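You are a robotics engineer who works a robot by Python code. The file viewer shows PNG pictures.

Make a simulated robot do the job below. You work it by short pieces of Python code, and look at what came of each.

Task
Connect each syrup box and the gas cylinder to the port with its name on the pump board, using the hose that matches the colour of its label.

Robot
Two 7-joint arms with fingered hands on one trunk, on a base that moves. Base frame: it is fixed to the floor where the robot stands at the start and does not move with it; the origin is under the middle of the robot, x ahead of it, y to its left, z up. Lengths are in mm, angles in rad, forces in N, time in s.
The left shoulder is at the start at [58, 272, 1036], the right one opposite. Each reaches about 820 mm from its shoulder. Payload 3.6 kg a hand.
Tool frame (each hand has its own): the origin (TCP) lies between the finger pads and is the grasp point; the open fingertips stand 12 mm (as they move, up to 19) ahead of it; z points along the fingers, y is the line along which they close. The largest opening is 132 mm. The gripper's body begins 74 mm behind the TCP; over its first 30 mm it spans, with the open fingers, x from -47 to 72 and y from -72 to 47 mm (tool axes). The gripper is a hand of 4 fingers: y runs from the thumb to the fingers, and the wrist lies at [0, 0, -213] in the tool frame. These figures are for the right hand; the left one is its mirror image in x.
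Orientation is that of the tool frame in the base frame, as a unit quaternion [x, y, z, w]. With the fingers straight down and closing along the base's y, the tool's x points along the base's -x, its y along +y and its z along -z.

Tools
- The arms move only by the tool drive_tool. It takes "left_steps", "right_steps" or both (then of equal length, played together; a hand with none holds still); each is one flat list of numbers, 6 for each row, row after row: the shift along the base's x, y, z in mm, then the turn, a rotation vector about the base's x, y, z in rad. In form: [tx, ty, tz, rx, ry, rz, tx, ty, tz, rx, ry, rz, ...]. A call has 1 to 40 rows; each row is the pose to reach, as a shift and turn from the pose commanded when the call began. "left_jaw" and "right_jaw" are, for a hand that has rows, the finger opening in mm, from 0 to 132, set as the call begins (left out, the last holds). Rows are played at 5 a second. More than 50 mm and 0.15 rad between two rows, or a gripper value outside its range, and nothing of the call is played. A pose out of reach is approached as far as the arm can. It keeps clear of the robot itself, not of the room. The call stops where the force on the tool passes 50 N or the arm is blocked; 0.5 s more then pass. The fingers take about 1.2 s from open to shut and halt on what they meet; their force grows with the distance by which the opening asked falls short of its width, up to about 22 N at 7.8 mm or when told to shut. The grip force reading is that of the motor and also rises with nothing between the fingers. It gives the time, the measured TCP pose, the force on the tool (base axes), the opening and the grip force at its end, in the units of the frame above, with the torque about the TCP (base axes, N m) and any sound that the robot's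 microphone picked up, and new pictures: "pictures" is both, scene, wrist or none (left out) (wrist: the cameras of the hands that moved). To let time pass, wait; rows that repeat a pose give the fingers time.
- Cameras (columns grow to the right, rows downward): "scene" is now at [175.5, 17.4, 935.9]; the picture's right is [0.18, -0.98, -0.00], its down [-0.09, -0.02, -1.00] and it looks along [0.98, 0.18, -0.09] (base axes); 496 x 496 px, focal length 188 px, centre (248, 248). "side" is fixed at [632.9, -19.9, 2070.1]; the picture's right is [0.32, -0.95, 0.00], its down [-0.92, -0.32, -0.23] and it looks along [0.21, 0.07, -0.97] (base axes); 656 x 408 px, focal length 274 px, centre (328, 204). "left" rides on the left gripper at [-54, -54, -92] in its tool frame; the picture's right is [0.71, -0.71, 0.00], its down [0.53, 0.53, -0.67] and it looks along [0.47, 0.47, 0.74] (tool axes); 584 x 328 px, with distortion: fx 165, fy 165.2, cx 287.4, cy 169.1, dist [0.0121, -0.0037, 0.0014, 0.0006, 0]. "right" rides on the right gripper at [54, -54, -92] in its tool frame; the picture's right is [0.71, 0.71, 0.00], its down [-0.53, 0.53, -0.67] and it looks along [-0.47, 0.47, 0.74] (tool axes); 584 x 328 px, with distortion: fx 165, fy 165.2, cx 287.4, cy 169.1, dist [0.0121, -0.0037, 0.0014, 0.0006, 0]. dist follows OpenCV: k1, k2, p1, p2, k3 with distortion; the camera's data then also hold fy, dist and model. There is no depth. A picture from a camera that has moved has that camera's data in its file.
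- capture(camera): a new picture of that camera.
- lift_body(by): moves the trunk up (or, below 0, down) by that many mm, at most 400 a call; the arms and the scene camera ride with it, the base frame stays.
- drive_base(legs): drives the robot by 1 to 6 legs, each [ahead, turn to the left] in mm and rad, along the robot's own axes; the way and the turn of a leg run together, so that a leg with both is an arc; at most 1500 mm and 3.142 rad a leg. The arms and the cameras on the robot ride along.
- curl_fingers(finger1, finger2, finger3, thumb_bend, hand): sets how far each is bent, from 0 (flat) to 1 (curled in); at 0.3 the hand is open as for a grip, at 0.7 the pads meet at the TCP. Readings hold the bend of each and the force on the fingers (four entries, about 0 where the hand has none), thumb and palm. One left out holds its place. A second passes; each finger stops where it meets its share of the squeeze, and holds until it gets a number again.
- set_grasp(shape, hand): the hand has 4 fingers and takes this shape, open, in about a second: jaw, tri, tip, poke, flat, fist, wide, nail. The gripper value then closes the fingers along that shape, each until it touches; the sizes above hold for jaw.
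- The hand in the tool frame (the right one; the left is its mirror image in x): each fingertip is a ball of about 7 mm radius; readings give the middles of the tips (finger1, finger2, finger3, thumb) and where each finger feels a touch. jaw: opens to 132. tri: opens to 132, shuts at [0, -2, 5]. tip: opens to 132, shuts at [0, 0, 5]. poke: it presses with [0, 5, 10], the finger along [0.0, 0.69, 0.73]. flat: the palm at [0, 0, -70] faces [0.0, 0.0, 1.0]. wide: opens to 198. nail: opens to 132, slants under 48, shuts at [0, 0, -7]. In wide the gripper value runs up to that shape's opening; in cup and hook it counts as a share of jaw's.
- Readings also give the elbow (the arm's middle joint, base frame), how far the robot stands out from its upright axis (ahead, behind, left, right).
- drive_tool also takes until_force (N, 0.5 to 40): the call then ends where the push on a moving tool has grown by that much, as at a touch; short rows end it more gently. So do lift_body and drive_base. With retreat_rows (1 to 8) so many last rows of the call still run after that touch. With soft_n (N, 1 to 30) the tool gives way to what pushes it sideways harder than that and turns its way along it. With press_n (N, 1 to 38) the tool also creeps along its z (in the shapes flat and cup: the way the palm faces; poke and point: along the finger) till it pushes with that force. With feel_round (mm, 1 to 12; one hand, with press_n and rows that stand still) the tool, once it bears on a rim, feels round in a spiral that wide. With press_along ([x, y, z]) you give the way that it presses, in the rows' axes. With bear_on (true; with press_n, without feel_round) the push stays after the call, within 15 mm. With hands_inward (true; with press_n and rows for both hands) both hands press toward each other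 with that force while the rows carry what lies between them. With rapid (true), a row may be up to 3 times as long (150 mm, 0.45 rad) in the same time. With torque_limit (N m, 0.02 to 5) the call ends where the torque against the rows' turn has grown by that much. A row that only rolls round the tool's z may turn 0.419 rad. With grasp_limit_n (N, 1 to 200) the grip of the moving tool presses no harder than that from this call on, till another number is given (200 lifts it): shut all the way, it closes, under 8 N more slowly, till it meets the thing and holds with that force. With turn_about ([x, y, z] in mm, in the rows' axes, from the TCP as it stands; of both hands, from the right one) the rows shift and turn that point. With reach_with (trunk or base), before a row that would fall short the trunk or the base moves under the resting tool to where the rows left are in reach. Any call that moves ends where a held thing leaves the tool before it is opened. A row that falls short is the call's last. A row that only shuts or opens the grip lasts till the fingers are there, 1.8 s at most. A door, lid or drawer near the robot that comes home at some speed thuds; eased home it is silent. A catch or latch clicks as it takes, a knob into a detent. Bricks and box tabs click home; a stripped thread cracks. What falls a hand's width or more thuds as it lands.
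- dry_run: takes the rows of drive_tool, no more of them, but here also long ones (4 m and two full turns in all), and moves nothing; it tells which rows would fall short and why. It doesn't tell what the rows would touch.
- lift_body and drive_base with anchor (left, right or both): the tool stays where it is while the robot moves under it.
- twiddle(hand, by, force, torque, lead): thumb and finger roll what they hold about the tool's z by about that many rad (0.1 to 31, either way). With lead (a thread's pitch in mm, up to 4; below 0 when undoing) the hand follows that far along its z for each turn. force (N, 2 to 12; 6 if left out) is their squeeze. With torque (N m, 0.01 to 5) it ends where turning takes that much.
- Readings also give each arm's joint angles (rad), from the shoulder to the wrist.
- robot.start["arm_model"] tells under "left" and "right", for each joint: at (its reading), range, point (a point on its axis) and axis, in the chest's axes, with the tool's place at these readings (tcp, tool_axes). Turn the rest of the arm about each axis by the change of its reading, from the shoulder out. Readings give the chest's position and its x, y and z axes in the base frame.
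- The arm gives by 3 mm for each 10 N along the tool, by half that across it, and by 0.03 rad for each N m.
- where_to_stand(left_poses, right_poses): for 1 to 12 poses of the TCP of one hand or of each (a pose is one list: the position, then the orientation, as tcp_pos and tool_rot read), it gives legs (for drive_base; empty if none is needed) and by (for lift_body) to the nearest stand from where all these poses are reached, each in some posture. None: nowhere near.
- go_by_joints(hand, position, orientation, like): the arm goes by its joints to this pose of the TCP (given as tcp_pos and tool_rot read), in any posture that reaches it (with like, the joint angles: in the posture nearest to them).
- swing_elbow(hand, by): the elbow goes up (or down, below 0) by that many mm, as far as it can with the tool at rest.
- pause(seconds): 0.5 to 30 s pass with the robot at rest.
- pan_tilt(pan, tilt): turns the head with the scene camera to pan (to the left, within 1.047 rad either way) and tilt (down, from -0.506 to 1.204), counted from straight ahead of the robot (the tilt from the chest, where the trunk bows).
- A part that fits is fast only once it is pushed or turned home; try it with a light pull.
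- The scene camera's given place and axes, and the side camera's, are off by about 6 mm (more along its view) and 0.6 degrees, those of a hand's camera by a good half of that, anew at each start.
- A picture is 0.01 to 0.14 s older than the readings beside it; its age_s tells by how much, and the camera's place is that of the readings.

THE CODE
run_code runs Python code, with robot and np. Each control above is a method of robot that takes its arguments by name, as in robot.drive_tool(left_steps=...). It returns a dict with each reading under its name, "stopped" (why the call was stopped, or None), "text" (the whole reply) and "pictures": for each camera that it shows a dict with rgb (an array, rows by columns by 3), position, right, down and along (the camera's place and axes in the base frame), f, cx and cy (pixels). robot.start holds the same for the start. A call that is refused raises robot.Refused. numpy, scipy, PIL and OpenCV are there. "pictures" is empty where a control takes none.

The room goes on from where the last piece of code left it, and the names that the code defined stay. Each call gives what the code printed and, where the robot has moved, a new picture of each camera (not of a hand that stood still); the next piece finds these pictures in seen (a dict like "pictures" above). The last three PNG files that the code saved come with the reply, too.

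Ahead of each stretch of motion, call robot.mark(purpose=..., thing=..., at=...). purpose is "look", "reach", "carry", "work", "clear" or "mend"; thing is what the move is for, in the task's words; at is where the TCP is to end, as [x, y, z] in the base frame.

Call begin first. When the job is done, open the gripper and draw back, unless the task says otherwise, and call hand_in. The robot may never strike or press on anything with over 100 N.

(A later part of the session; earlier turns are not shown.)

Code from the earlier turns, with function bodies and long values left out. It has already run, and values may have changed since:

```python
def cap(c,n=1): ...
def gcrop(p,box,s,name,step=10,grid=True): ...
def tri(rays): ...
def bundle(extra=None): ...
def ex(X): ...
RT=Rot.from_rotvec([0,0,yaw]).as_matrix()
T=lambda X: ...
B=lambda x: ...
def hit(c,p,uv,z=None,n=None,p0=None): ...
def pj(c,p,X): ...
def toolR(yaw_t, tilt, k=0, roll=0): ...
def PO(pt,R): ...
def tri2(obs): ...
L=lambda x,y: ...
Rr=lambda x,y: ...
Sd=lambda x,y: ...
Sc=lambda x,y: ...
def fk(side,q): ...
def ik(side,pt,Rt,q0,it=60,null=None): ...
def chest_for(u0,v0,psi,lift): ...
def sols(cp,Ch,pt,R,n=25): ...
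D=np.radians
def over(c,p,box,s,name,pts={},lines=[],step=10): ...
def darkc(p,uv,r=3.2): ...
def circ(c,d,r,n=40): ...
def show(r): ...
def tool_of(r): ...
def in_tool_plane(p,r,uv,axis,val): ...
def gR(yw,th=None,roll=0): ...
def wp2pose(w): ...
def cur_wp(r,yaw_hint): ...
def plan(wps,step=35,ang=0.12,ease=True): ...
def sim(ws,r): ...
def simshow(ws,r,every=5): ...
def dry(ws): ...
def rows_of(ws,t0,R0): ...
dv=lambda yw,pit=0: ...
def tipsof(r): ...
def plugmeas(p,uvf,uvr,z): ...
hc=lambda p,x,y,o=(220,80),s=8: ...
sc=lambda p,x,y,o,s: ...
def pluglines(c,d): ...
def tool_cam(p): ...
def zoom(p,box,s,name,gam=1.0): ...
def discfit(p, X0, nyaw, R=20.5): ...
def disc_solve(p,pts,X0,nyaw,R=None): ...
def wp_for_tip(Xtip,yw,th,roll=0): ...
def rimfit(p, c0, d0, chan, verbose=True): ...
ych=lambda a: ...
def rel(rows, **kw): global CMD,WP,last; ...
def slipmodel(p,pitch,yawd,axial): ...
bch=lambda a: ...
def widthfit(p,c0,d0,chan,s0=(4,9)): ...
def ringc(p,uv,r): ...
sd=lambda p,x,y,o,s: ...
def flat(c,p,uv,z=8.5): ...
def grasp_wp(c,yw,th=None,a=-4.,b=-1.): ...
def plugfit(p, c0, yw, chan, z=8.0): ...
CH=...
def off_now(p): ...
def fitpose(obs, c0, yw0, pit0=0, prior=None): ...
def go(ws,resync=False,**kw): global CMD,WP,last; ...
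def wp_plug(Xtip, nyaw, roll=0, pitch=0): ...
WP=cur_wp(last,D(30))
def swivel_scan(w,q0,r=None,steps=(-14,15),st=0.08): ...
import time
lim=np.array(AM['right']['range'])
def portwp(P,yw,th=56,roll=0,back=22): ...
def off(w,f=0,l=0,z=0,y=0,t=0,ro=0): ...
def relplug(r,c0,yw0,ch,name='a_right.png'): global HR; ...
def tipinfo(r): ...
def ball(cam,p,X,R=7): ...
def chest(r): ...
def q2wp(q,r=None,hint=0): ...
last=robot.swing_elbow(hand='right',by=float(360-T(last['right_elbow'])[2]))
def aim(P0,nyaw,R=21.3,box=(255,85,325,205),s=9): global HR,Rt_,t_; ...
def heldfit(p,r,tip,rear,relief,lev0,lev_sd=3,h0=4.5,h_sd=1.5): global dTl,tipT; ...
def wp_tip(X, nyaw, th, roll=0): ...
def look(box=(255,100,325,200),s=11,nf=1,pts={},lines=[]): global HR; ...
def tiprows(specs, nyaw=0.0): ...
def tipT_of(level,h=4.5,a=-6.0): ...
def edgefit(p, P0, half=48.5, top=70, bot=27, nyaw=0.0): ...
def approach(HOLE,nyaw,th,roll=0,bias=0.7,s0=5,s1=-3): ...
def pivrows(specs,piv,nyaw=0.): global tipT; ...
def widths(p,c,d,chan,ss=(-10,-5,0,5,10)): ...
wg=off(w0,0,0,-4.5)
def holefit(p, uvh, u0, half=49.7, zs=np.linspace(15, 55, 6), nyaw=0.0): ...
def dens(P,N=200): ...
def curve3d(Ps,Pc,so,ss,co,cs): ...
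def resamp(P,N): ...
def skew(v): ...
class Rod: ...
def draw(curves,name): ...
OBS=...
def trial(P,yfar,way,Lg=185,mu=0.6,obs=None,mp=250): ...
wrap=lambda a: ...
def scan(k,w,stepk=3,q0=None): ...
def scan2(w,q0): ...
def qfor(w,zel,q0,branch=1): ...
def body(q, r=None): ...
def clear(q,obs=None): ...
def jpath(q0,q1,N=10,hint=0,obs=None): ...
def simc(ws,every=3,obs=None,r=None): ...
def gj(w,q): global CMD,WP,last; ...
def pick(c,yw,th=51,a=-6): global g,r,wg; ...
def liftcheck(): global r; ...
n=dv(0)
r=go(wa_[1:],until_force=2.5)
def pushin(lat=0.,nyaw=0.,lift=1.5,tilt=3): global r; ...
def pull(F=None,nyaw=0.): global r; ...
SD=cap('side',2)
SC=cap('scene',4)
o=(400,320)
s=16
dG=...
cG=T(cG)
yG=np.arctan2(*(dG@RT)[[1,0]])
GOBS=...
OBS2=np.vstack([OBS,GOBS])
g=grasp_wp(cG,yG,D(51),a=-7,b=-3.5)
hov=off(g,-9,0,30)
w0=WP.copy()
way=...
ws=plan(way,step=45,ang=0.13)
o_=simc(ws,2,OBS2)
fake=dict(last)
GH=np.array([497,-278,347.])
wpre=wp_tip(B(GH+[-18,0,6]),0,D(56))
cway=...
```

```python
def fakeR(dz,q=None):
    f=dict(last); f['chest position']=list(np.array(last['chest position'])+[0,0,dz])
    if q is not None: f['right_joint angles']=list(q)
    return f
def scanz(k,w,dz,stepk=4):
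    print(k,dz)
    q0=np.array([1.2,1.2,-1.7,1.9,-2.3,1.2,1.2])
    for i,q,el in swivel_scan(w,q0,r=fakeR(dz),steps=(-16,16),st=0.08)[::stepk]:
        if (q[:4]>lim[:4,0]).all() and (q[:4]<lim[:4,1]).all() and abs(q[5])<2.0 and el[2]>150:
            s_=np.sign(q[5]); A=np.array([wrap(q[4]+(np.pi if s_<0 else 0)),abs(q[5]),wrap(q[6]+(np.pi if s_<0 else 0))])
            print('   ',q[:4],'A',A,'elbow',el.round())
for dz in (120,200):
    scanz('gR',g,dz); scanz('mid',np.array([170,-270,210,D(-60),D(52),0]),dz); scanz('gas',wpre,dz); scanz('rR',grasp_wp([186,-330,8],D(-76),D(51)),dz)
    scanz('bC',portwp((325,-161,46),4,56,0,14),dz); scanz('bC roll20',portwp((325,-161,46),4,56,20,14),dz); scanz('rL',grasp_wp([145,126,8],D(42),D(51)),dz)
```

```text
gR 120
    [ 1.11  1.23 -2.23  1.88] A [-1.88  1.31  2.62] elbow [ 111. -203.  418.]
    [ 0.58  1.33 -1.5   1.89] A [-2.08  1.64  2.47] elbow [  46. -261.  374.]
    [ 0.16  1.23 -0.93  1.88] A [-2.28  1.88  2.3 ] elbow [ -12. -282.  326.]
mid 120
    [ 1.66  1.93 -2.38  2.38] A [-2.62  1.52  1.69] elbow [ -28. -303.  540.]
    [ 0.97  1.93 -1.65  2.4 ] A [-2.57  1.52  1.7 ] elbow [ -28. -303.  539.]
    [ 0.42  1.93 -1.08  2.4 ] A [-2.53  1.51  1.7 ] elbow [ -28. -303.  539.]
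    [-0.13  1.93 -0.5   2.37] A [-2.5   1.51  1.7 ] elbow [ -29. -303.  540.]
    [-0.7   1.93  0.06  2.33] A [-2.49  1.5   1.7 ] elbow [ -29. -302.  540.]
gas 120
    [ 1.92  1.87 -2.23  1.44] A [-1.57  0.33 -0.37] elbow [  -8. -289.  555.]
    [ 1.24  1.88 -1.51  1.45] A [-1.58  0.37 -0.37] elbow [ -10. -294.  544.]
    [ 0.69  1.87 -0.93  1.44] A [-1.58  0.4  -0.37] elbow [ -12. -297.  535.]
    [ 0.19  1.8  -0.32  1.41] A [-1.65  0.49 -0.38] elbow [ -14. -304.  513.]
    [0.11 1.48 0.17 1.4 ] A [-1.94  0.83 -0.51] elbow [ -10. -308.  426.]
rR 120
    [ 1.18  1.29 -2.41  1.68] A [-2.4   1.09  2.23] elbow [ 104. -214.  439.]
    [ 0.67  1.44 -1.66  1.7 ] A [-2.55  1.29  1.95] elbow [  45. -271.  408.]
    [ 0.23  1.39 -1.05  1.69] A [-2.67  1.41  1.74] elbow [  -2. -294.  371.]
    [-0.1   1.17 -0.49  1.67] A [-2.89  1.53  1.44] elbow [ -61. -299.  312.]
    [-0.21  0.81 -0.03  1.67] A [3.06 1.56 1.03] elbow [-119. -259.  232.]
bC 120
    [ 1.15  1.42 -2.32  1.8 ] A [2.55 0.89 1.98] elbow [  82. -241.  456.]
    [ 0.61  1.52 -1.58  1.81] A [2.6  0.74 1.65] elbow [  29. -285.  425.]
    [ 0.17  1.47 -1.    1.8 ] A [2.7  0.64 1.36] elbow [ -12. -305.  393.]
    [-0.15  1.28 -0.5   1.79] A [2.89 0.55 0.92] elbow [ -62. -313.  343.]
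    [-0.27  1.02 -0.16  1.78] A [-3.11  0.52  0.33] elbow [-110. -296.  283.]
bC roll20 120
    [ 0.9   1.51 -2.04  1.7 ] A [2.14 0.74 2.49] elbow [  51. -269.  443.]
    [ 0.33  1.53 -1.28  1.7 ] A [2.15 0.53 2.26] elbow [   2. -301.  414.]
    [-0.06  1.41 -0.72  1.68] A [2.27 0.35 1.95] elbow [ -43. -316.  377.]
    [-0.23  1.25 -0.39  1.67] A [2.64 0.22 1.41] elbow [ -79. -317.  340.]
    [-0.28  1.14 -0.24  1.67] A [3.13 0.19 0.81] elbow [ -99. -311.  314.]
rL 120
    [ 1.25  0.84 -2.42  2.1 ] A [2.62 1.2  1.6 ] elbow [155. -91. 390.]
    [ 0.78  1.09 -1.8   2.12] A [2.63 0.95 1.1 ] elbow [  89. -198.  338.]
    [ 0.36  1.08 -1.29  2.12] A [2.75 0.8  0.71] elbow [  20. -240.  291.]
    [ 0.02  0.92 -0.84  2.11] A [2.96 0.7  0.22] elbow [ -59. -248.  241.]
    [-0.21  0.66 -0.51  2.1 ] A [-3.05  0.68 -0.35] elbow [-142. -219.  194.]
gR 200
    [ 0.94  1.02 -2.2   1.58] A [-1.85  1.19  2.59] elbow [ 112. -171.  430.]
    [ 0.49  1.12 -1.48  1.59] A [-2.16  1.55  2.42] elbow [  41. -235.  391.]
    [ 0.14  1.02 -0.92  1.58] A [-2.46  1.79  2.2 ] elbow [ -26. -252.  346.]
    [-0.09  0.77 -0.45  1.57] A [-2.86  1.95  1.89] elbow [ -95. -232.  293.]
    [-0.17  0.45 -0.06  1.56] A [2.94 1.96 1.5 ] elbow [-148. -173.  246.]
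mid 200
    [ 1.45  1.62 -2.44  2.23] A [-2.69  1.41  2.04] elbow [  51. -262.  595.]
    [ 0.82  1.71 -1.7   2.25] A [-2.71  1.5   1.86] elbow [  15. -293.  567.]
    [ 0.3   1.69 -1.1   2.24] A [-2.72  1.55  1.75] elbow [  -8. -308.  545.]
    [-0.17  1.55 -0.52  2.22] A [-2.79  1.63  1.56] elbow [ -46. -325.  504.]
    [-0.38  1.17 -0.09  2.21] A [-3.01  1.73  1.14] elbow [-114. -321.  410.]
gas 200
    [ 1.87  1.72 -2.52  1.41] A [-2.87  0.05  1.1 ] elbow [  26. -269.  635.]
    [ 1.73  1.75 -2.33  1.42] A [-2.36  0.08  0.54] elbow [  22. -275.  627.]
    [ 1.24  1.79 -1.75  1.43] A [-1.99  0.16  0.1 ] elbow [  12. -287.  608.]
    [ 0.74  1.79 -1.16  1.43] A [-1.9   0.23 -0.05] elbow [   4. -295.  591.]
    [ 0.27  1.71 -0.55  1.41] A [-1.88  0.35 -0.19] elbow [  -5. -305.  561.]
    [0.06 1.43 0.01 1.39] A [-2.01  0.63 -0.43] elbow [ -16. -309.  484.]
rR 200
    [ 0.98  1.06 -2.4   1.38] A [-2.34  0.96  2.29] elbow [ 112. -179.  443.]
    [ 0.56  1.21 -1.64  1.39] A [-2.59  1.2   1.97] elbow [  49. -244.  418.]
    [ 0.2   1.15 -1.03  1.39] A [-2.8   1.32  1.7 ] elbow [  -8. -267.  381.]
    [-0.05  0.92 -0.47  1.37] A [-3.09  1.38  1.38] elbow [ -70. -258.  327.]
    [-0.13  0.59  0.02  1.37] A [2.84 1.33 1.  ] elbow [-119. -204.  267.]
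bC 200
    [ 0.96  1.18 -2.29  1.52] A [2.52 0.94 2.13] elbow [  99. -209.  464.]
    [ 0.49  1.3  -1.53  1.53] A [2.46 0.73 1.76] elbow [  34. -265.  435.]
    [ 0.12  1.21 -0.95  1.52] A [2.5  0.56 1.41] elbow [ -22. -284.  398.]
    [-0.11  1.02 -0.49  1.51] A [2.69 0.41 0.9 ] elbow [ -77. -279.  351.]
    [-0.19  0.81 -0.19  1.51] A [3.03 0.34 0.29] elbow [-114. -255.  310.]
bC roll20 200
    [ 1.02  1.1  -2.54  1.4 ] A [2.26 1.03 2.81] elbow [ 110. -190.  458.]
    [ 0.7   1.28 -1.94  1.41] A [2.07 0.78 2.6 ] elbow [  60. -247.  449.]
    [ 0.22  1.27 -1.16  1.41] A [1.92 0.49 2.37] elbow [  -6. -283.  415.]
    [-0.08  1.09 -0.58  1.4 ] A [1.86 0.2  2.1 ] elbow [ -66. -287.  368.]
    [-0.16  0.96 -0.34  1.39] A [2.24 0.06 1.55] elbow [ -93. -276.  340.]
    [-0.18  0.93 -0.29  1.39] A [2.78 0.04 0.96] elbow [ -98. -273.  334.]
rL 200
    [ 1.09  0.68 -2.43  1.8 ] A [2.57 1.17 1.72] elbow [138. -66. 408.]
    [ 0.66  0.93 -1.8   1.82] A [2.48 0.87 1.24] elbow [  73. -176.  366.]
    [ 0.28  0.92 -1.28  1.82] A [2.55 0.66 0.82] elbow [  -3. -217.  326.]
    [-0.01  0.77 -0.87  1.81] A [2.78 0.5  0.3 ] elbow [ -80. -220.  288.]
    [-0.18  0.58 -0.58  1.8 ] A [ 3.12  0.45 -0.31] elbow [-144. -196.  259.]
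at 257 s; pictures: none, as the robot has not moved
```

```python
wb=off(w0,-30,0,3); qa=sim(plan([w0,wb]),last)[-1][0]
wb2=wb+[0,0,120,0,0,0]
way=[wb2,np.array([310,-105,345,D(-22),D(52),0]),np.array([195,-215,235,D(-58),D(50),0]),np.array([92,-238,120,D(-98),D(50),0]),hov]
ws=plan(way,step=45,ang=0.13); o_=simc(ws,2,OBS2,r=fakeR(120,qa))
cway=[off(g,0,0,12),np.array([64,-250,90,D(-102),D(50),0]),np.array([165,-272,205,D(-62),D(50),0]),np.array([300,-280,325,D(-22),D(53),0]),np.array([405,-279,370,D(-3),D(56),0]),wpre]
print(); o2=simc(plan(cway,step=36,ang=0.11),2,OBS,r=fakeR(120,o_[-1][0]))
```

```text
0 [399.  -4. 388.] [ 1.02  1.5  -0.82  2.04 -2.41  1.29  0.53] err0.000 el [  73. -248.  485.] {'hose': -3, 'box': 35, 'wall': 79, 'table': 264}
2 [344. -68. 365.] [ 0.91  1.69 -0.8   2.21 -2.34  1.39  0.74] err0.000 el [  32. -278.  511.] {'hose': 9, 'box': 34, 'wall': 49, 'table': 246}
4 [ 289. -128.  330.] [ 0.79  1.83 -0.83  2.35 -2.34  1.46  1.02] err0.000 el [  -2. -293.  533.] {'hose': 12, 'box': 18, 'wall': 34, 'table': 214}
6 [ 242. -180.  285.] [ 0.67  1.89 -0.92  2.41 -2.38  1.54  1.3 ] err0.000 el [ -15. -298.  540.] {'hose': 51, 'box': 55, 'wall': 29, 'table': 171}
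8 [ 199. -213.  239.] [ 0.59  1.83 -0.99  2.41 -2.39  1.66  1.56] err0.000 el [  -8. -299.  520.] {'hose': 74, 'box': 93, 'wall': 28, 'table': 125}
10 [ 160. -226.  200.] [ 0.53  1.72 -1.03  2.37 -2.35  1.81  1.8 ] err0.000 el [   7. -298.  486.] {'hose': 59, 'box': 127, 'wall': 29, 'table': 86}
12 [ 124. -235.  161.] [ 0.48  1.62 -1.06  2.28 -2.26  1.88  2.02] err0.000 el [  15. -295.  453.] {'hose': 36, 'box': 151, 'wall': 32, 'table': 47}
14 [  87. -238.  112.] [ 0.41  1.5  -1.08  2.16 -2.18  1.88  2.23] err0.000 el [  18. -292.  416.] {'hose': -5, 'box': 162, 'wall': 35, 'table': -1}
16 [  54. -234.   56.] [ 0.35  1.36 -1.1   2.   -2.14  1.85  2.38] err0.000 el [  16. -283.  370.] {'hose': -36, 'box': 161, 'wall': 44, 'table': -59}
17 [  49. -233.   46.] [ 0.34  1.34 -1.11  1.97 -2.14  1.85  2.4 ] err0.000 el [  15. -281.  363.] {'hose': -35, 'box': 161, 'wall': 46, 'table': -69}

0 [  49. -243.   41.] [ 0.32  1.36 -1.12  1.97 -2.18  1.81  2.37] err0.000 el [  12. -284.  366.] {'hose': 27, 'box': 168, 'wall': 43, 'table': -74}
2 [  69. -252.  100.] [ 0.36  1.53 -1.11  2.18 -2.23  1.83  2.25] err0.000 el [   9. -297.  418.] {'hose': 55, 'box': 181, 'wall': 30, 'table': -14}
4 [  96. -260.  138.] [ 0.39  1.65 -1.1   2.29 -2.32  1.79  2.09] err0.000 el [   2. -303.  458.] {'hose': 86, 'box': 177, 'wall': 24, 'table': 25}
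6 [ 127. -266.  170.] [ 0.41  1.78 -1.09  2.35 -2.41  1.68  1.91] err0.000 el [ -10. -305.  496.] {'hose': 104, 'box': 159, 'wall': 22, 'table': 56}
8 [ 161. -272.  201.] [ 0.42  1.92 -1.08  2.38 -2.48  1.51  1.73] err0.000 el [ -27. -304.  537.] {'hose': 112, 'box': 130, 'wall': 23, 'table': 87}
10 [ 196. -275.  237.] [ 0.44  2.07 -1.06  2.38 -2.52  1.28  1.56] err0.000 el [ -49. -296.  579.] {'hose': 127, 'box': 100, 'wall': 31, 'table': 123}
12 [ 234. -278.  275.] [ 0.46  2.2  -1.06  2.32 -2.55  1.01  1.39] err0.000 el [ -71. -285.  612.] {'hose': 128, 'box': 68, 'wall': 42, 'table': 159}
14 [ 277. -280.  310.] [ 0.47  2.27 -1.04  2.2  -2.55  0.73  1.21] err0.000 el [ -84. -278.  628.] {'hose': 125, 'box': 35, 'wall': 49, 'table': 193}
16 [ 329. -280.  342.] [ 0.43  2.27 -0.96  2.01 -2.46  0.45  0.96] err0.000 el [ -79. -276.  629.] {'hose': 119, 'box': 25, 'wall': 51, 'table': 223}
18 [ 391. -279.  369.] [ 0.06  2.24 -0.63  1.71 -2.1   0.14  0.54] err0.000 el [ -45. -264.  627.] {'hose': 119, 'box': 45, 'wall': 57, 'table': 247}
20 [ 445. -278.  363.] [-0.66  2.44 -0.28  1.39 -1.85 -0.23  0.56] err0.000 el [  27. -199.  632.] {'hose': 116, 'box': 41, 'wall': 52, 'table': 242}
21 [ 453. -278.  361.] [-0.73  2.46 -0.25  1.34 -1.85 -0.26  0.6 ] err0.000 el [  36. -193.  627.] {'hose': 115, 'box': 39, 'wall': 52, 'table': 239}
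at 257 s; pictures: none, as the robot has not moved
```

```python
wret=np.array([398,2,308,D(-2),D(55),0]); qa=sim(plan([w0,off(w0,-11,0,1),wret]),last)[-1][0]
hov2=off(g,-20,0,70)
qh=qfor(hov2,405,np.array([1.3,1.7,-1.9,2.3,-1.8,1.7,2.4])); print(qa,qh); jpath(qa,qh,10,obs=OBS2)
o_=simc(plan([hov2,hov,g]),1,OBS2,r=fakeR(0,qh))
cway=[off(g,0,0,12),np.array([75,-255,70,D(-104),D(50),0]),np.array([190,-290,130,D(-76),D(50),0]),np.array([310,-300,250,D(-42),D(51),0]),np.array([405,-283,360,D(-8),D(55),0]),wpre]
print(); o2=simc(plan(cway,step=36,ang=0.11),2,OBS,r=fakeR(0,o_[-1][0]))
```

```text
[ 1.13  1.49 -0.79  1.99 -2.26  1.37  0.42] [ 1.41  1.71 -1.99  2.33 -1.75  1.79  2.46]
0.00 [398.   2. 308.] [-2. 55. -0.] elbow [  80. -239.  379.] {'hose': 29, 'box': 36, 'wall': 88, 'table': 292}
0.10 [379. -11. 265.] [-10.  49.   4.] elbow [  77. -242.  383.] {'hose': 5, 'box': 54, 'wall': 85, 'table': 272}
0.20 [357. -28. 224.] [-20.  43.   5.] elbow [  74. -244.  387.] {'hose': -17, 'box': 34, 'wall': 83, 'table': 239}
0.30 [330. -49. 188.] [-31.  38.   5.] elbow [  70. -247.  390.] {'hose': -29, 'box': 7, 'wall': 80, 'table': 208}
0.40 [299. -74. 156.] [-43.  34.   4.] elbow [  66. -250.  393.] {'hose': -24, 'box': 0, 'wall': 77, 'table': 179}
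0.50 [ 264. -100.  129.] [-55.  32.   2.] elbow [  62. -254.  396.] {'hose': -30, 'box': 26, 'wall': 73, 'table': 155}
0.60 [ 226. -127.  109.] [-67.  33.  -0.] elbow [  57. -257.  399.] {'hose': 4, 'box': 60, 'wall': 70, 'table': 134}
0.70 [ 185. -154.   94.] [-79.  35.  -2.] elbow [  51. -261.  401.] {'hose': 25, 'box': 92, 'wall': 66, 'table': 117}
0.80 [ 142. -179.   85.] [-91.  39.  -3.] elbow [  46. -265.  403.] {'hose': 44, 'box': 123, 'wall': 62, 'table': 104}
0.90 [  98. -203.   83.] [-103.   45.   -2.] elbow [  39. -269.  405.] {'hose': 58, 'box': 148, 'wall': 58, 'table': 95}
1.00 [  54. -223.   86.] [-113.   51.    0.] elbow [  33. -273.  407.] {'hose': 70, 'box': 161, 'wall': 54, 'table': 91}
0 [  53. -225.   77.] [ 1.39  1.7  -2.    2.31 -1.77  1.77  2.47] err0.000 el [  36. -272.  403.] {'hose': 64, 'box': 160, 'wall': 55, 'table': 82}
1 [  50. -231.   56.] [ 1.34  1.66 -2.03  2.28 -1.81  1.71  2.49] err0.000 el [  43. -269.  395.] {'hose': 48, 'box': 160, 'wall': 58, 'table': 60}
2 [  48. -236.   34.] [ 1.29  1.63 -2.05  2.24 -1.84  1.66  2.5 ] err0.000 el [  51. -265.  385.] {'hose': 33, 'box': 162, 'wall': 62, 'table': 39}
3 [  46. -240.   21.] [ 1.26  1.6  -2.06  2.22 -1.87  1.62  2.51] err0.000 el [  55. -263.  379.] {'hose': 25, 'box': 164, 'wall': 64, 'table': 26}
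4 [  46. -241.   16.] [ 1.25  1.59 -2.07  2.21 -1.87  1.61  2.52] err0.000 el [  57. -262.  376.] {'hose': 21, 'box': 165, 'wall': 65, 'table': 21}

0 [  52. -245.   39.] [ 1.3   1.66 -2.06  2.26 -1.89  1.66  2.45] err0.000 el [  42. -270.  391.] {'hose': 84, 'box': 164, 'wall': 57, 'table': 45}
2 [  93. -262.   83.] [ 1.41  1.8  -2.03  2.31 -2.01  1.74  2.17] err0.000 el [  10. -287.  412.] {'hose': 112, 'box': 161, 'wall': 40, 'table': 89}
4 [ 143. -279.  106.] [ 1.45  1.87 -2.    2.27 -2.15  1.7   1.89] err0.000 el [  -8. -294.  420.] {'hose': 112, 'box': 130, 'wall': 33, 'table': 112}
6 [ 192. -290.  131.] [ 1.5   1.93 -1.96  2.22 -2.26  1.62  1.61] err0.000 el [ -25. -300.  425.] {'hose': 116, 'box': 95, 'wall': 27, 'table': 138}
8 [ 236. -295.  170.] [ 1.56  2.01 -1.89  2.18 -2.32  1.51  1.31] err0.000 el [ -46. -307.  430.] {'hose': 116, 'box': 62, 'wall': 20, 'table': 176}
10 [ 278. -299.  215.] [ 1.62  2.07 -1.81  2.1  -2.31  1.37  1.  ] err0.000 el [ -64. -312.  431.] {'hose': 120, 'box': 46, 'wall': 15, 'table': 220}
12 [ 317. -300.  258.] [ 1.67  2.1  -1.74  2.   -2.24  1.21  0.69] err0.000 el [ -73. -314.  432.] {'hose': 129, 'box': 62, 'wall': 13, 'table': 263}
14 [ 346. -296.  306.] [ 1.73  2.12 -1.67  1.89 -2.1   1.08  0.36] err0.000 el [ -77. -315.  432.] {'hose': 145, 'box': 103, 'wall': 12, 'table': 310}
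16 [ 377. -288.  348.] [ 1.77  2.09 -1.63  1.74 -1.92  0.96  0.02] err0.000 el [ -69. -313.  433.] {'hose': 157, 'box': 94, 'wall': 14, 'table': 317}
18 [ 424. -281.  360.] [ 1.79  1.98 -1.67  1.5  -1.65  0.79 -0.37] err0.000 el [ -39. -301.  438.] {'hose': 158, 'box': 47, 'wall': 26, 'table': 318}
20 [ 453. -278.  361.] [ 1.78  1.9  -1.7   1.34 -1.47  0.72 -0.57] err0.000 el [ -14. -290.  442.] {'hose': 157, 'box': 18, 'wall': 37, 'table': 319}
at 257 s; pictures: none, as the robot has not moved
```

```python
def pcost(way,q0,obs,step=45,skip=(1,2),hose=25,wall=28,r=None):
    ws=plan(way,step=step,ang=0.13,ease=False); f=fakeR(0,q0); o=sim(ws,f); c=len(ws)*1.0
    c+=sum(np.linalg.norm(a[:3]-b[:3]) for a,b in zip(ws,ws[1:]))/60
    worst=dict(m=9,wall=999,hose=999,box=999)
    for i,(q,e,el,wr) in enumerate(o):
        m=min((q-lim[:,0]).min(),(lim[:,1]-q).min()); c+=400*e+200*max(0,0.09-m); cl=clear(q,obs); c+=0.5*max(0,wall-cl['wall']); worst['m']=min(worst['m'],m); worst['wall']=min(worst['wall'],cl['wall'])
        if skip[0]<=i<len(o)-skip[1]:
            c+=0.3*max(0,hose-cl['hose'])+0.5*max(0,35-cl['box']); worst['hose']=min(worst['hose'],cl['hose']); worst['box']=min(worst['box'],cl['box'])
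    return c,worst,o[-1][0]
def opt(way,free,q0,obs,N=120,seed=0,**kw):
    rng=np.random.default_rng(seed); way=np.array(way,float); best=pcost(way,q0,obs,**kw)
    for k in range(N):
        w=way.copy(); i=rng.choice(free); s_=1-0.75*k/N; w[i]+=rng.normal(size=6)*[25,25,25,0.14,0.07,0]*s_*(rng.random(6)<0.6); w[i,4]=np.clip(w[i,4],D(38),D(62))
        c=pcost(w,q0,obs,**kw)
        if c[0]<best[0]: best=c; way=w
    print(best); print(np.c_[way[:,:3].round(),np.degrees(way[:,3:]).round()]); return way,best[2]
t0=time.time()
way=[off(w0,-11,0,1),np.array([398,0,308,D(-3),D(55),0]),np.array([330,-170,290,D(-30),D(50),0]),np.array([200,-270,160,D(-72),D(50),0]),hov]
q00=sim([way[0]],last)[0][0]
wayA,qe=opt(way,[2,3],q00,OBS2,N=110,skip=(1,1)); print(time.time()-t0)
```

```text
(np.float64(26.123322504021584), {'m': np.float64(0.09958758080378516), 'wall': 29, 'hose': 26, 'box': 55}, array([ 0.51,  1.65, -1.1 ,  2.27, -1.87,  1.91,  2.43]))
[[ 429.    9.  270.   -0.   59.   -0.]
 [ 398.    0.  308.   -3.   55.    0.]
 [ 322.  -93.  287.  -36.   44.    0.]
 [ 145. -221.  114.  -82.   44.    0.]
 [  49. -233.   46. -113.   51.    0.]]
24.43620729446411
at 257 s; pictures: none, as the robot has not moved
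```

```python
wret=np.array([395,0,315,D(-3),D(55),0]); qa=sim(plan([w0,off(w0,-11,0,1),wret]),last)[-1][0]
wm=np.array([305,-135,310,D(-38),D(44),0])
for i,q,el in swivel_scan(wm,np.array([1.6,1.8,-1.7,2.3,-2.1,1.7,1.0]),steps=(-10,10),st=0.08)[::2]: print(q,el.round())
qm=[a for a in swivel_scan(wm,np.array([1.6,1.8,-1.7,2.3,-2.1,1.7,1.0]),steps=(-10,10),st=0.04)]; qm=min(qm,key=lambda a:abs(a[1][2]+2.15))[1]; print(qm)
jpath(qa,qm,6,obs=OBS2)
wayA,qe=opt([wm,np.array([160,-235,135,D(-80),D(46),0]),hov],[1],qm,OBS2,N=60,skip=(0,1))
qg=sim(plan([hov,g]),fakeR(0,qe))[-1][0]
cway=[off(g,0,0,12),np.array([75,-252,70,D(-104),D(50),0]),np.array([200,-280,140,D(-78),D(48),0]),np.array([330,-285,260,D(-50),D(48),0]),np.array([415,-280,355,D(-14),D(53),0]),wpre]
cwayA,qe2=opt(cway,[2,3,4],qg,OBS,N=120,skip=(1,2),step=36)
```

```text
[ 2.95  1.49 -2.97  2.06 -1.81  1.25  0.99] [ -19. -226.  556.]
[ 2.81  1.65 -2.71  2.07 -1.89  1.42  0.94] [  -8. -251.  515.]
[ 2.58  1.74 -2.42  2.08 -1.93  1.52  0.91] [  -1. -262.  489.]
[ 2.33  1.78 -2.12  2.09 -1.95  1.58  0.88] [   4. -267.  473.]
[ 2.07  1.79 -1.83  2.1  -1.96  1.62  0.87] [   8. -270.  462.]
[ 1.67  1.79 -1.38  2.1  -1.96  1.68  0.85] [  13. -273.  447.]
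[ 1.4   1.78 -1.08  2.09 -1.97  1.71  0.83] [  17. -275.  436.]
[ 1.14  1.75 -0.79  2.08 -1.99  1.76  0.81] [  22. -276.  421.]
[ 0.91  1.68 -0.49  2.07 -2.04  1.85  0.76] [  31. -277.  397.]
[ 0.75  1.54 -0.23  2.06 -2.15  1.98  0.68] [  47. -271.  358.]
[ 2.33  1.78 -2.12  2.09 -1.95  1.58  0.88]
0.00 [395.  -0. 315.] [-3. 55.  0.] elbow [  80. -239.  382.] {'hose': 36, 'box': 39, 'wall': 88, 'table': 293}
0.17 [386.  -8. 320.] [-7. 54. -2.] elbow [  75. -237.  409.] {'hose': 46, 'box': 48, 'wall': 90, 'table': 304}
0.33 [375. -27. 324.] [-12.  53.  -3.] elbow [  66. -238.  433.] {'hose': 61, 'box': 59, 'wall': 89, 'table': 313}
0.50 [362. -53. 327.] [-18.  51.  -3.] elbow [  52. -242.  452.] {'hose': 59, 'box': 71, 'wall': 85, 'table': 322}
0.67 [346. -81. 326.] [-24.  50.  -2.] elbow [  36. -249.  465.] {'hose': 49, 'box': 87, 'wall': 78, 'table': 328}
0.83 [ 327. -110.  321.] [-31.  47.  -1.] elbow [  20. -258.  472.] {'hose': 48, 'box': 106, 'wall': 69, 'table': 330}
1.00 [ 305. -135.  310.] [-38.  44.   0.] elbow [   4. -267.  473.] {'hose': 56, 'box': 100, 'wall': 60, 'table': 323}
(np.float64(16.87073930862237), {'m': np.float64(0.09232070632790457), 'wall': 44, 'hose': 45, 'box': 66}, array([ 1.66,  1.55, -2.47,  2.25, -1.78,  1.54,  2.53]))
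[[ 305. -135.  310.  -38.   44.    0.]
 [ 158. -195.  134.  -72.   43.    0.]
 [  49. -233.   46. -113.   51.    0.]]
(np.float64(42.49573108028251), {'m': np.float64(0.05333149066054732), 'wall': 31, 'hose': 82, 'box': 40}, array([ 2.28,  1.89, -2.22,  1.32, -1.47,  0.7 , -0.58]))
[[  46. -241.   28. -113.   51.    0.]
 [  75. -252.   70. -104.   50.    0.]
 [ 220. -255.  179.  -91.   40.    0.]
 [ 333. -286.  281.  -67.   47.    0.]
 [ 424. -277.  334.  -17.   55.    0.]
 [ 453. -278.  361.    0.   56.    0.]]
at 257 s; pictures: none, as the robot has not moved
```

```python
robot.mark(purpose='clear',thing='green hose plug in the GAS inlet',at=[float(x) for x in wp2pose(wret)[0]])
r=rel([[0,0,0],[-3,0,0],[-11,0,1]],right_jaw=40,grasp_limit_n=16)
r=go(plan([WP,wret],step=25,ease=False))
robot.mark(purpose='reach',thing='other plug of the green hose',at=[float(x) for x in wp2pose(g)[0]])
r=gj(wm,qm)
ws=plan([WP,wayA[1],hov],step=45,ang=0.13); o_=simc(ws,3,OBS2)
assert max(x[1] for x in o_)<2e-3 and min(x[2][1] for x in o_)>-300
r=go(ws)
HR=cap('right',2)
c,yw=plugfit(HR,cG[:2],yG,CH['g'])
over('right',HR,(200,80,390,260),6,'a_right.png',{},pluglines(B(c),dv(yw)))
print(off_now(HR))
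```

```text
stopped None | t 259.5
 tcp(T) [425.29   7.97 270.2 ] F(T) [-0.75  1.13 -0.2 ] tq(T) [ 0.02 -0.01  0.03] elbow(T) [  87. -233.  352.]
 q [ 1.05  1.42 -0.83  1.92 -2.43  1.24  0.45] w 39.5 gf 0.0 jaw bend [0.58, 0.58, 0.58, 0.58] ff [0.0, 0.0, 0.0, 0.0, 0.0, 0.1]
 tips [[28.0, 0.3, 5.6], [0.2, 27.1, 5.9], [-26.6, 1.0, 5.2], [-0.4, -26.9, 5.6]]
 >> right joints allow a turn about the tool's z of: [3.142, -3.665]
 pinch [429.55   7.92 267.59] ypr [-0.57 58.52 -0.03]
stopped None | t 260.6
 tcp(T) [391.57   1.09 319.5 ] F(T) [-0.27  0.42 -0.3 ] tq(T) [ 0.04 -0.01 -0.03] elbow(T) [  83. -239.  381.]
 q [ 1.15  1.49 -0.77  1.99 -2.26  1.41  0.42] w 39.2 gf 0.1 jaw bend [0.58, 0.58, 0.58, 0.58] ff [0.1, 0.0, 0.0, 0.1, 0.0, 0.1]
 tips [[28.0, 0.3, 5.6], [0.2, 27.1, 5.9], [-26.6, 1.0, 5.2], [-0.4, -26.9, 5.6]]
 >> right joints allow a turn about the tool's z of: [3.316, -3.491]
 pinch [395.67   0.87 316.65] ypr deg [-3.03 55.19 -0.15]
stopped None | t 263.6
 tcp(T) [ 301.04 -131.78  315.  ] F(T) [-0.82  0.09  1.  ] tq(T) [0.01 0.05 0.03] elbow(T) [   7. -270.  474.]
 q [ 2.27  1.78 -2.06  2.09 -1.95  1.6   0.88] w 39.2 gf 0.0 jaw bend [0.58, 0.58, 0.58, 0.58] ff [0.0, 0.0, 0.0, 0.0, 0.1, 0.1]
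 tips [[28.0, 0.3, 5.6], [0.2, 27.1, 5.9], [-26.6, 1.0, 5.2], [-0.4, -26.9, 5.6]]
 pinch [ 303.77 -133.92  311.4 ] [-38.09  43.99  -0.06]
0 [ 294. -138.  299.] [ 2.26  1.79 -2.07  2.13 -1.97  1.61  0.94] err0.000 el [   3. -271.  468.] {'hose': 56, 'box': 91, 'wall': 56, 'table': 312}
3 [ 222. -170.  206.] [ 2.11  1.85 -2.2   2.35 -2.08  1.68  1.38] err0.000 el [  -6. -284.  447.] {'hose': 67, 'box': 77, 'wall': 43, 'table': 220}
6 [ 150. -199.  126.] [ 1.93  1.79 -2.34  2.42 -2.09  1.68  1.88] err0.000 el [  11. -278.  439.] {'hose': 83, 'box': 136, 'wall': 49, 'table': 140}
9 [  91. -220.   74.] [ 1.75  1.66 -2.41  2.37 -1.98  1.62  2.29] err0.000 el [  43. -259.  429.] {'hose': 55, 'box': 173, 'wall': 68, 'table': 85}
12 [  52. -232.   47.] [ 1.63  1.57 -2.42  2.26 -1.81  1.56  2.51] err0.000 el [  64. -246.  415.] {'hose': 41, 'box': 163, 'wall': 81, 'table': 53}
13 [  49. -233.   46.] [ 1.62  1.57 -2.41  2.25 -1.79  1.56  2.52] err0.000 el [  65. -245.  413.] {'hose': 41, 'box': 161, 'wall': 82, 'table': 51}
stopped None | t 266.9
 tcp(T) [  51.25 -230.13   47.8 ] F(T) [ 0.28 -0.1   0.4 ] tq(T) [-0.02 -0.02 -0.02] elbow(T) [  51. -259.  400.]
 q [ 1.41  1.63 -2.15  2.26 -1.82  1.66  2.5 ] w 39.2 gf 0.0 jaw bend [0.58, 0.58, 0.58, 0.58] ff [0.1, 0.0, 0.0, 0.0, 0.1, 0.1]
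 tips [[28.0, 0.3, 5.6], [0.2, 27.1, 5.9], [-26.6, 1.0, 5.2], [-0.4, -26.9, 5.6]]
 >> right joints allow a turn about the tool's z of: [0.524, -5.411]
 pinch [  49.73 -233.71   44.66] ypr deg [-113.16   51.12    0.09]
 plug [  47.69 -236.48    8.  ] yaw -114.9 widths [19.3 19.3 19.3 19.3 18.9]
[-0.92  2.45 -0.04]
at 267 s; pictures: scene, right, side, a_right.png
```

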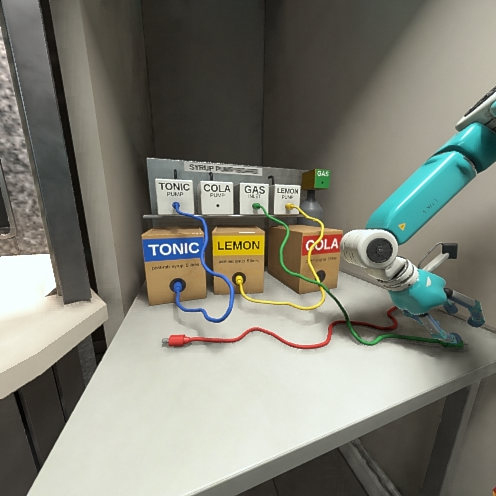

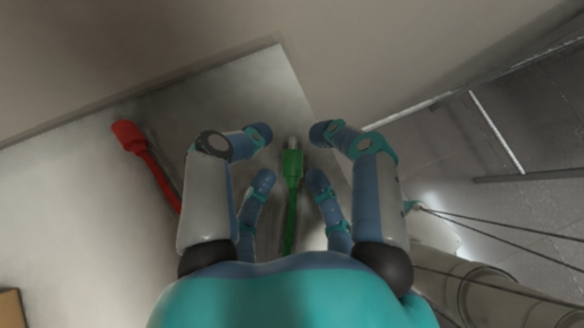

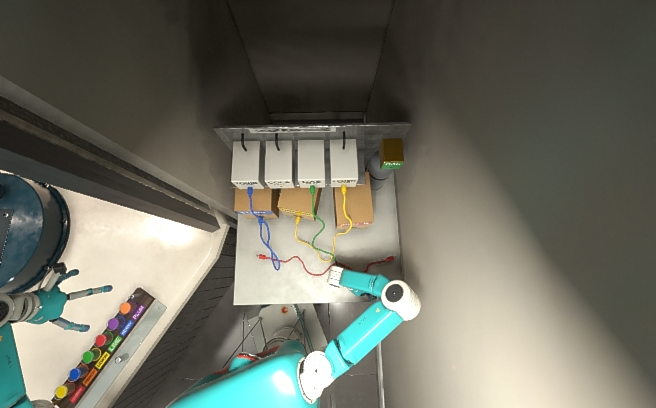

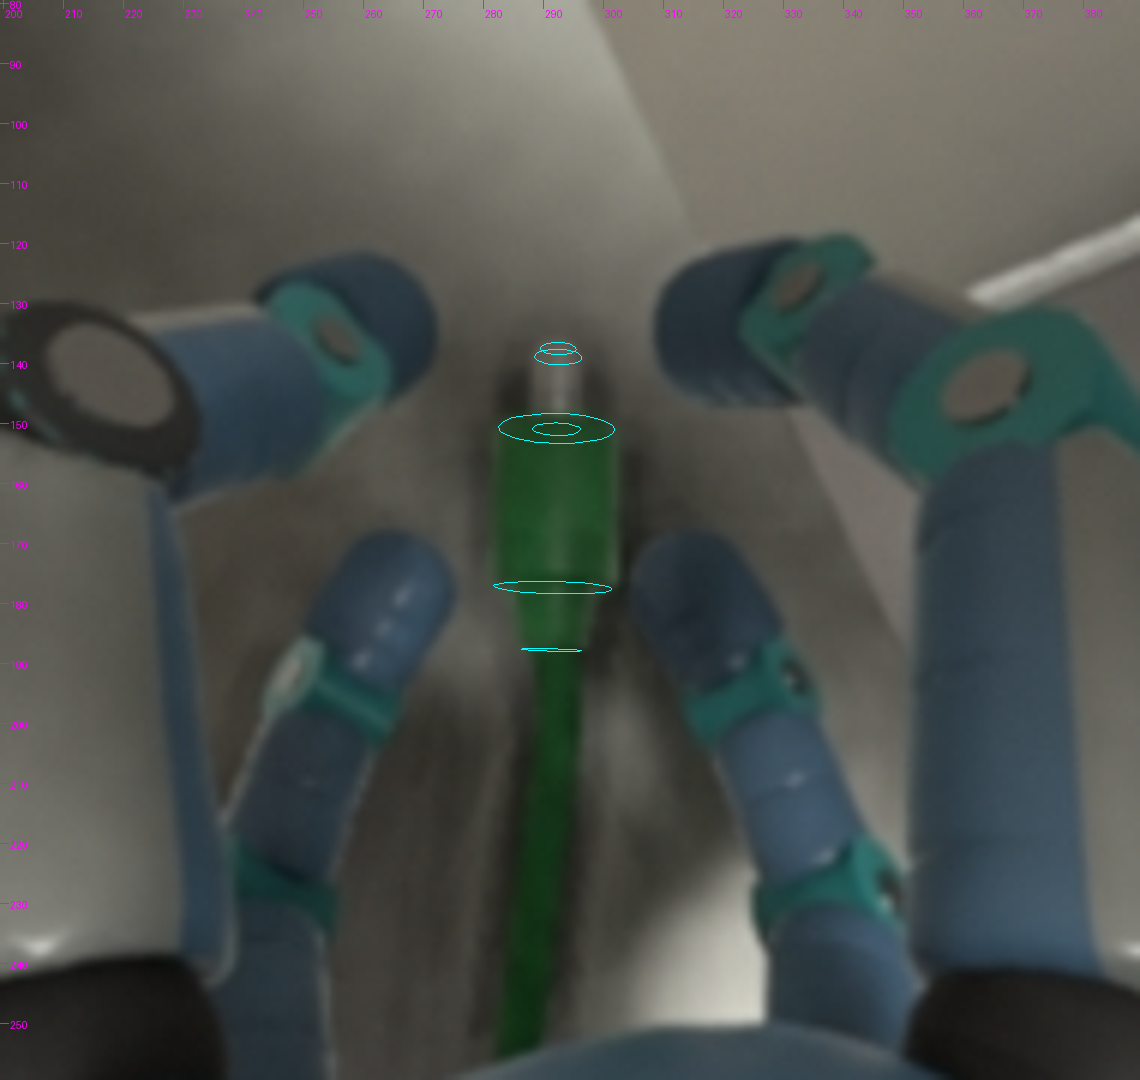

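```python
print('table edge',[flat('right',HR,p,z=-2).round() for p in ((281,42),(140,96),(0,150))])
print('strip top',[flat('right',HR,p,z=-2).round() for p in ((283,30),(140,85),(0,141))])
SD=cap('side',2); gcrop(SD,(360,250,440,340),10,'a_side.png',10)
for z in (380,400,420): print(z,flat('side',SD,(422.5,303),z=z).round())
print([flat('side',SD,p,z=-2).round() for p in ((403.5,300),(396,200))])
```

```text
table edge [array([   0., -378.,   -2.]), array([ 172., -378.,   -2.]), array([ 328., -378.,   -2.])]
strip top [array([  -8., -393.,   -2.]), array([ 168., -391.,   -2.]), array([ 327., -388.,   -2.])]
380 [  39. -334.  380.]
400 [  41. -327.  400.]
420 [  44. -321.  420.]
[array([   3., -376.,   -2.]), array([ 459., -379.,   -2.])]
at 267 s; pictures: a_side.png
```

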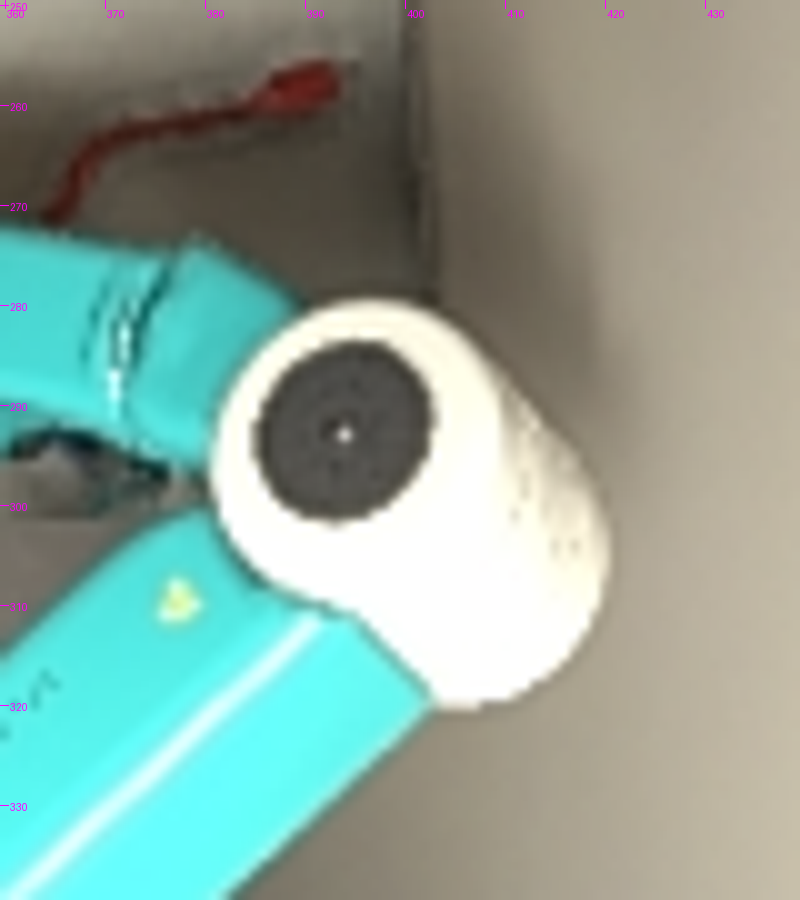

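```python
_clear0=clear
def clear(q,obs=None):
    o=_clear0(q,obs); Ch,cp=chest(last); _,_,pts,axs=fk('right',q); el=T(Ch@pts[3]+cp); ax=(Ch@axs[3])@RT
    o['wall']=round(min(o['wall']+8,el[1]+388-48*np.sqrt(1-ax[1]**2)-57*abs(ax[1]))); return o
print(clear(np.array(last['right_joint angles'])))
pick(c,yw)
```

```text
{'hose': 85, 'box': 161, 'wall': 54, 'table': 51}
[  45.4  -236.97   15.92   -2.01    0.89    0.  ]
stopped None | t 267.6
 tcp(T) [  47.51 -234.18   28.5 ] F(T) [-0.31 -0.84 -0.2 ] tq(T) [ 0.01  0.02 -0.01] elbow(T) [  57. -261.  389.]
 q [ 1.36  1.6  -2.16  2.22 -1.83  1.61  2.52] w 39.2 gf 0.1 jaw bend [0.58, 0.58, 0.58, 0.58] ff [0.0, 0.1, 0.0, 0.0, 0.0, 0.0]
 tips [[28.0, 0.3, 5.6], [0.2, 27.1, 5.9], [-26.6, 1.0, 5.2], [-0.4, -26.9, 5.6]]
 >> right joints allow a turn about the tool's z of: [0.349, -5.585]
 pinch [  45.89 -237.71   25.36] ypr deg [-114.65   51.05    0.07]
stopped stopped in row 6 (right hand): the force on the tool changed by as much as was asked; the commanded pose now lies on the row's line, as far along as the tool got | t 269.2
 tcp(T) [  47.97 -234.35   21.6 ] F(T) [0.23 0.34 1.9 ] tq(T) [ 0.04  0.   -0.01] elbow(T) [  64. -254.  383.]
 q [ 1.34  1.58 -2.16  2.2  -1.83  1.59  2.53] w 39.1 gf 0.1 jaw bend [0.58, 0.59, 0.59, 0.58] ff [0.0, 1.5, 0.8, 0.0, 0.0, 0.0]
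 tips [[28.0, 0.3, 5.6], [-0.4, 25.4, 4.9], [-26.1, 0.2, 5.7], [-0.4, -26.9, 5.6]]
 >> right_touch: [-, [-3.7, 31.6, 9.3], [-30.8, 4.5, 8.8], -]
 >> right joints allow a turn about the tool's z of: [0.349, -5.585]
 >> stopped in row 6 (right hand): the force on the tool changed by as much as was asked; the commanded pose now lies on the row's line, as far along as the tool got
 pinch [  46.35 -237.89   18.47] ypr deg [-114.54   51.22   -0.04]
stopped None | t 270.1
 tcp(T) [  47.8  -233.11   21.5 ] F(T) [0.71 1.34 9.3 ] tq(T) [ 0.07 -0.01 -0.07] elbow(T) [  64. -254.  383.]
 q [ 1.34  1.58 -2.15  2.2  -1.83  1.58  2.53] w 38.6 gf 0.0 jaw bend [0.58, 0.59, 0.59, 0.58] ff [0.0, 4.9, 3.6, 0.0, 0.0, 0.1]
 tips [[28.0, 0.3, 5.6], [0.2, 24.3, 5.4], [-24.9, -0.2, 5.1], [-0.4, -26.9, 5.6]]
 >> right_touch: [-, [-4.2, 29.6, 8.6], [-30.1, 3.0, 9.5], -]
 >> right joints allow a turn about the tool's z of: [0.349, -5.585]
 pinch [  46.16 -236.62   18.34] ypr deg [-115.19   50.79    0.22]
stopped None | t 271.6
 tcp(T) [  47.59 -233.67   18.5 ] F(T) [ 1.27 -0.9   3.  ] tq(T) [0.   0.   0.01] elbow(T) [  64. -255.  383.]
 q [ 1.33  1.57 -2.16  2.2  -1.83  1.57  2.54] w 24.0 gf 16.3 jaw bend [0.72, 0.64, 0.63, 0.65] ff [9.3, 15.5, 19.9, 0.0, 0.0, 0.1]
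 tips [[7.2, 0.1, -0.8], [0.4, 18.7, 4.2], [-18.5, 0.8, 3.7], [0.6, -6.5, -1.3]]
 >> right_mean force: [0.45, 0.59, 3.72]
 >> right_touch: [[3.9, 1.7, 4.1], [-2.8, 15.1, 4.2], [-15.4, 1.5, 4.3], -]
 >> right joints allow a turn about the tool's z of: [0.349, -5.585]
 pinch [  45.95 -237.18   15.34] ypr deg [-115.19   50.79    0.22]
 tips x',y',z [[5.0, 5.2, -0.8], [-12.9, 13.5, 4.2], [-13.6, -12.5, 3.7], [5.0, -4.2, -1.3]] lower dist 26.0
at 272 s; pictures: scene, right, side, a_right.png
```

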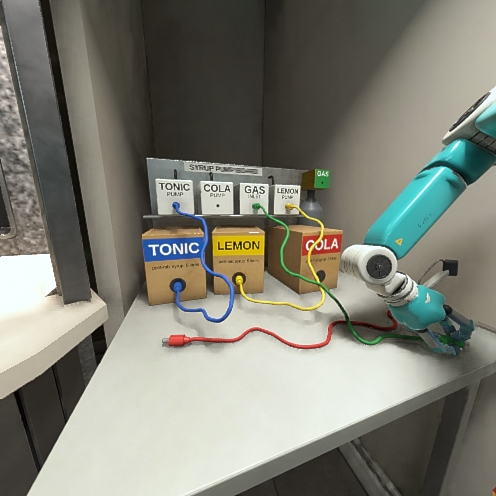

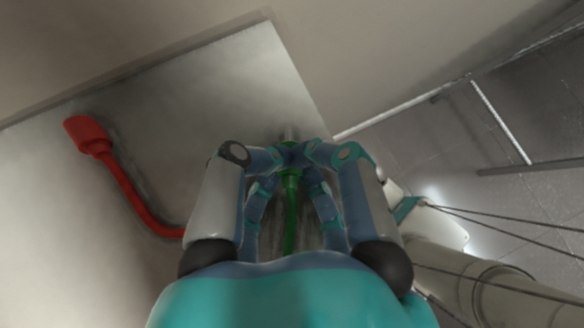

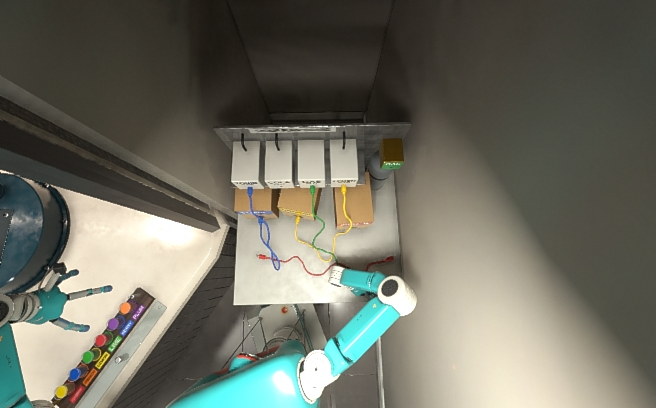

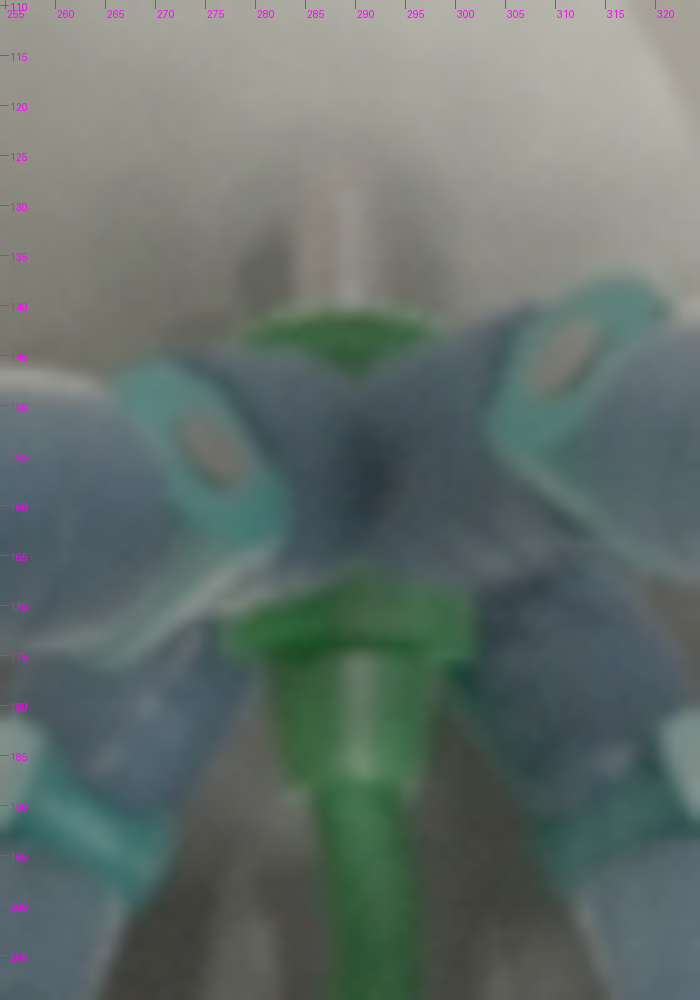

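```python
HL=HR
qn=np.array(last['right_joint angles'])
tipT,dTl=tipT_of(55,h=3,a=-9.5); OFF=np.zeros(3)
wpre=wp_tip(B(GH+[-17,0,7]),0,D(56)); print(wpre)
cway=[off(wg,0,0,12),np.array([75,-248,70,D(-106),D(49),0]),np.array([215,-255,170,D(-88),D(44),0]),np.array([335,-275,275,D(-60),D(47),0]),np.array([424,-277,345,D(-17),D(54),0]),wpre]
t0=time.time()
cwayA,qe2=opt(cway,[2,3,4],qn,OBS,N=130,skip=(1,2),step=36,wall=30); print(time.time()-t0)
o_=simc(plan(cwayA,step=36,ang=0.11),2)
qlow=min(swivel_scan(wg,qn,steps=(-2,12),st=0.04),key=lambda a:abs(a[1][2]+1.75))[1]; print(qlow,pcost(cwayA,qlow,OBS,step=36))
```

```text
[ 451.85 -278.    361.24    0.      0.98    0.  ]
(np.float64(27.59708006084012), {'m': np.float64(0.2186003505204659), 'wall': 30, 'hose': 85, 'box': 38}, array([ 1.9 ,  1.9 , -1.82,  1.34, -1.47,  0.72, -0.57]))
[[  45. -237.   26. -115.   51.    0.]
 [  75. -248.   70. -106.   49.    0.]
 [ 198. -257.  164.  -85.   43.    0.]
 [ 335. -274.  275.  -60.   47.    0.]
 [ 429. -283.  347.  -17.   58.    0.]
 [ 452. -278.  361.    0.   56.    0.]]
23.750739097595215
0 [  52. -240.   38.] [ 1.39  1.63 -2.15  2.24 -1.85  1.63  2.48] err0.000 el [  50. -263.  394.] {'hose': 80, 'box': 160, 'wall': 53, 'table': 43}
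2 [  96. -250.   91.] [ 1.54  1.8  -2.11  2.29 -1.94  1.73  2.18] err0.000 el [  10. -284.  419.] {'hose': 108, 'box': 155, 'wall': 34, 'table': 100}
4 [ 153. -254.  132.] [ 1.64  1.87 -2.03  2.23 -1.96  1.74  1.86] err0.000 el [  -8. -292.  428.] {'hose': 105, 'box': 115, 'wall': 30, 'table': 145}
6 [ 209. -258.  173.] [ 1.72  1.88 -1.95  2.11 -1.99  1.73  1.57] err0.000 el [ -10. -291.  433.] {'hose': 96, 'box': 74, 'wall': 32, 'table': 187}
8 [ 264. -265.  217.] [ 1.78  1.86 -1.89  1.97 -2.03  1.7   1.29] err0.000 el [  -4. -286.  438.] {'hose': 87, 'box': 41, 'wall': 38, 'table': 230}
10 [ 318. -272.  261.] [ 1.83  1.83 -1.85  1.82 -2.07  1.61  1.02] err0.000 el [   4. -280.  443.] {'hose': 89, 'box': 54, 'wall': 45, 'table': 272}
12 [ 358. -277.  293.] [ 1.86  1.83 -1.82  1.74 -2.12  1.47  0.78] err0.000 el [   1. -280.  445.] {'hose': 102, 'box': 84, 'wall': 46, 'table': 301}
14 [ 386. -280.  315.] [ 1.87  1.87 -1.81  1.72 -2.17  1.3   0.59] err0.000 el [  -9. -286.  444.] {'hose': 116, 'box': 84, 'wall': 40, 'table': 318}
16 [ 408. -282.  333.] [ 1.88  1.92 -1.8   1.68 -2.16  1.08  0.4 ] err0.000 el [ -21. -293.  441.] {'hose': 131, 'box': 62, 'wall': 34, 'table': 320}
18 [ 429. -283.  347.] [ 1.88  1.95 -1.8   1.59 -2.02  0.86  0.12] err0.000 el [ -28. -297.  439.] {'hose': 145, 'box': 42, 'wall': 31, 'table': 319}
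20 [ 446. -280.  358.] [ 1.89  1.92 -1.81  1.42 -1.67  0.73 -0.34] err0.000 el [ -22. -294.  441.] {'hose': 155, 'box': 25, 'wall': 34, 'table': 320}
22 [ 452. -278.  361.] [ 1.89  1.9  -1.81  1.34 -1.47  0.72 -0.57] err0.000 el [ -15. -290.  443.] {'hose': 158, 'box': 19, 'wall': 37, 'table': 321}
[ 1.02  1.6  -1.79  2.2  -1.86  1.69  2.51] (np.float64(28.154109058463508), {'m': np.float64(0.21030699003745745), 'wall': 27, 'hose': 85, 'box': 38}, array([ 1.53,  1.9 , -1.44,  1.34, -1.47,  0.73, -0.57]))
at 272 s; pictures: none, as the robot has not moved
```

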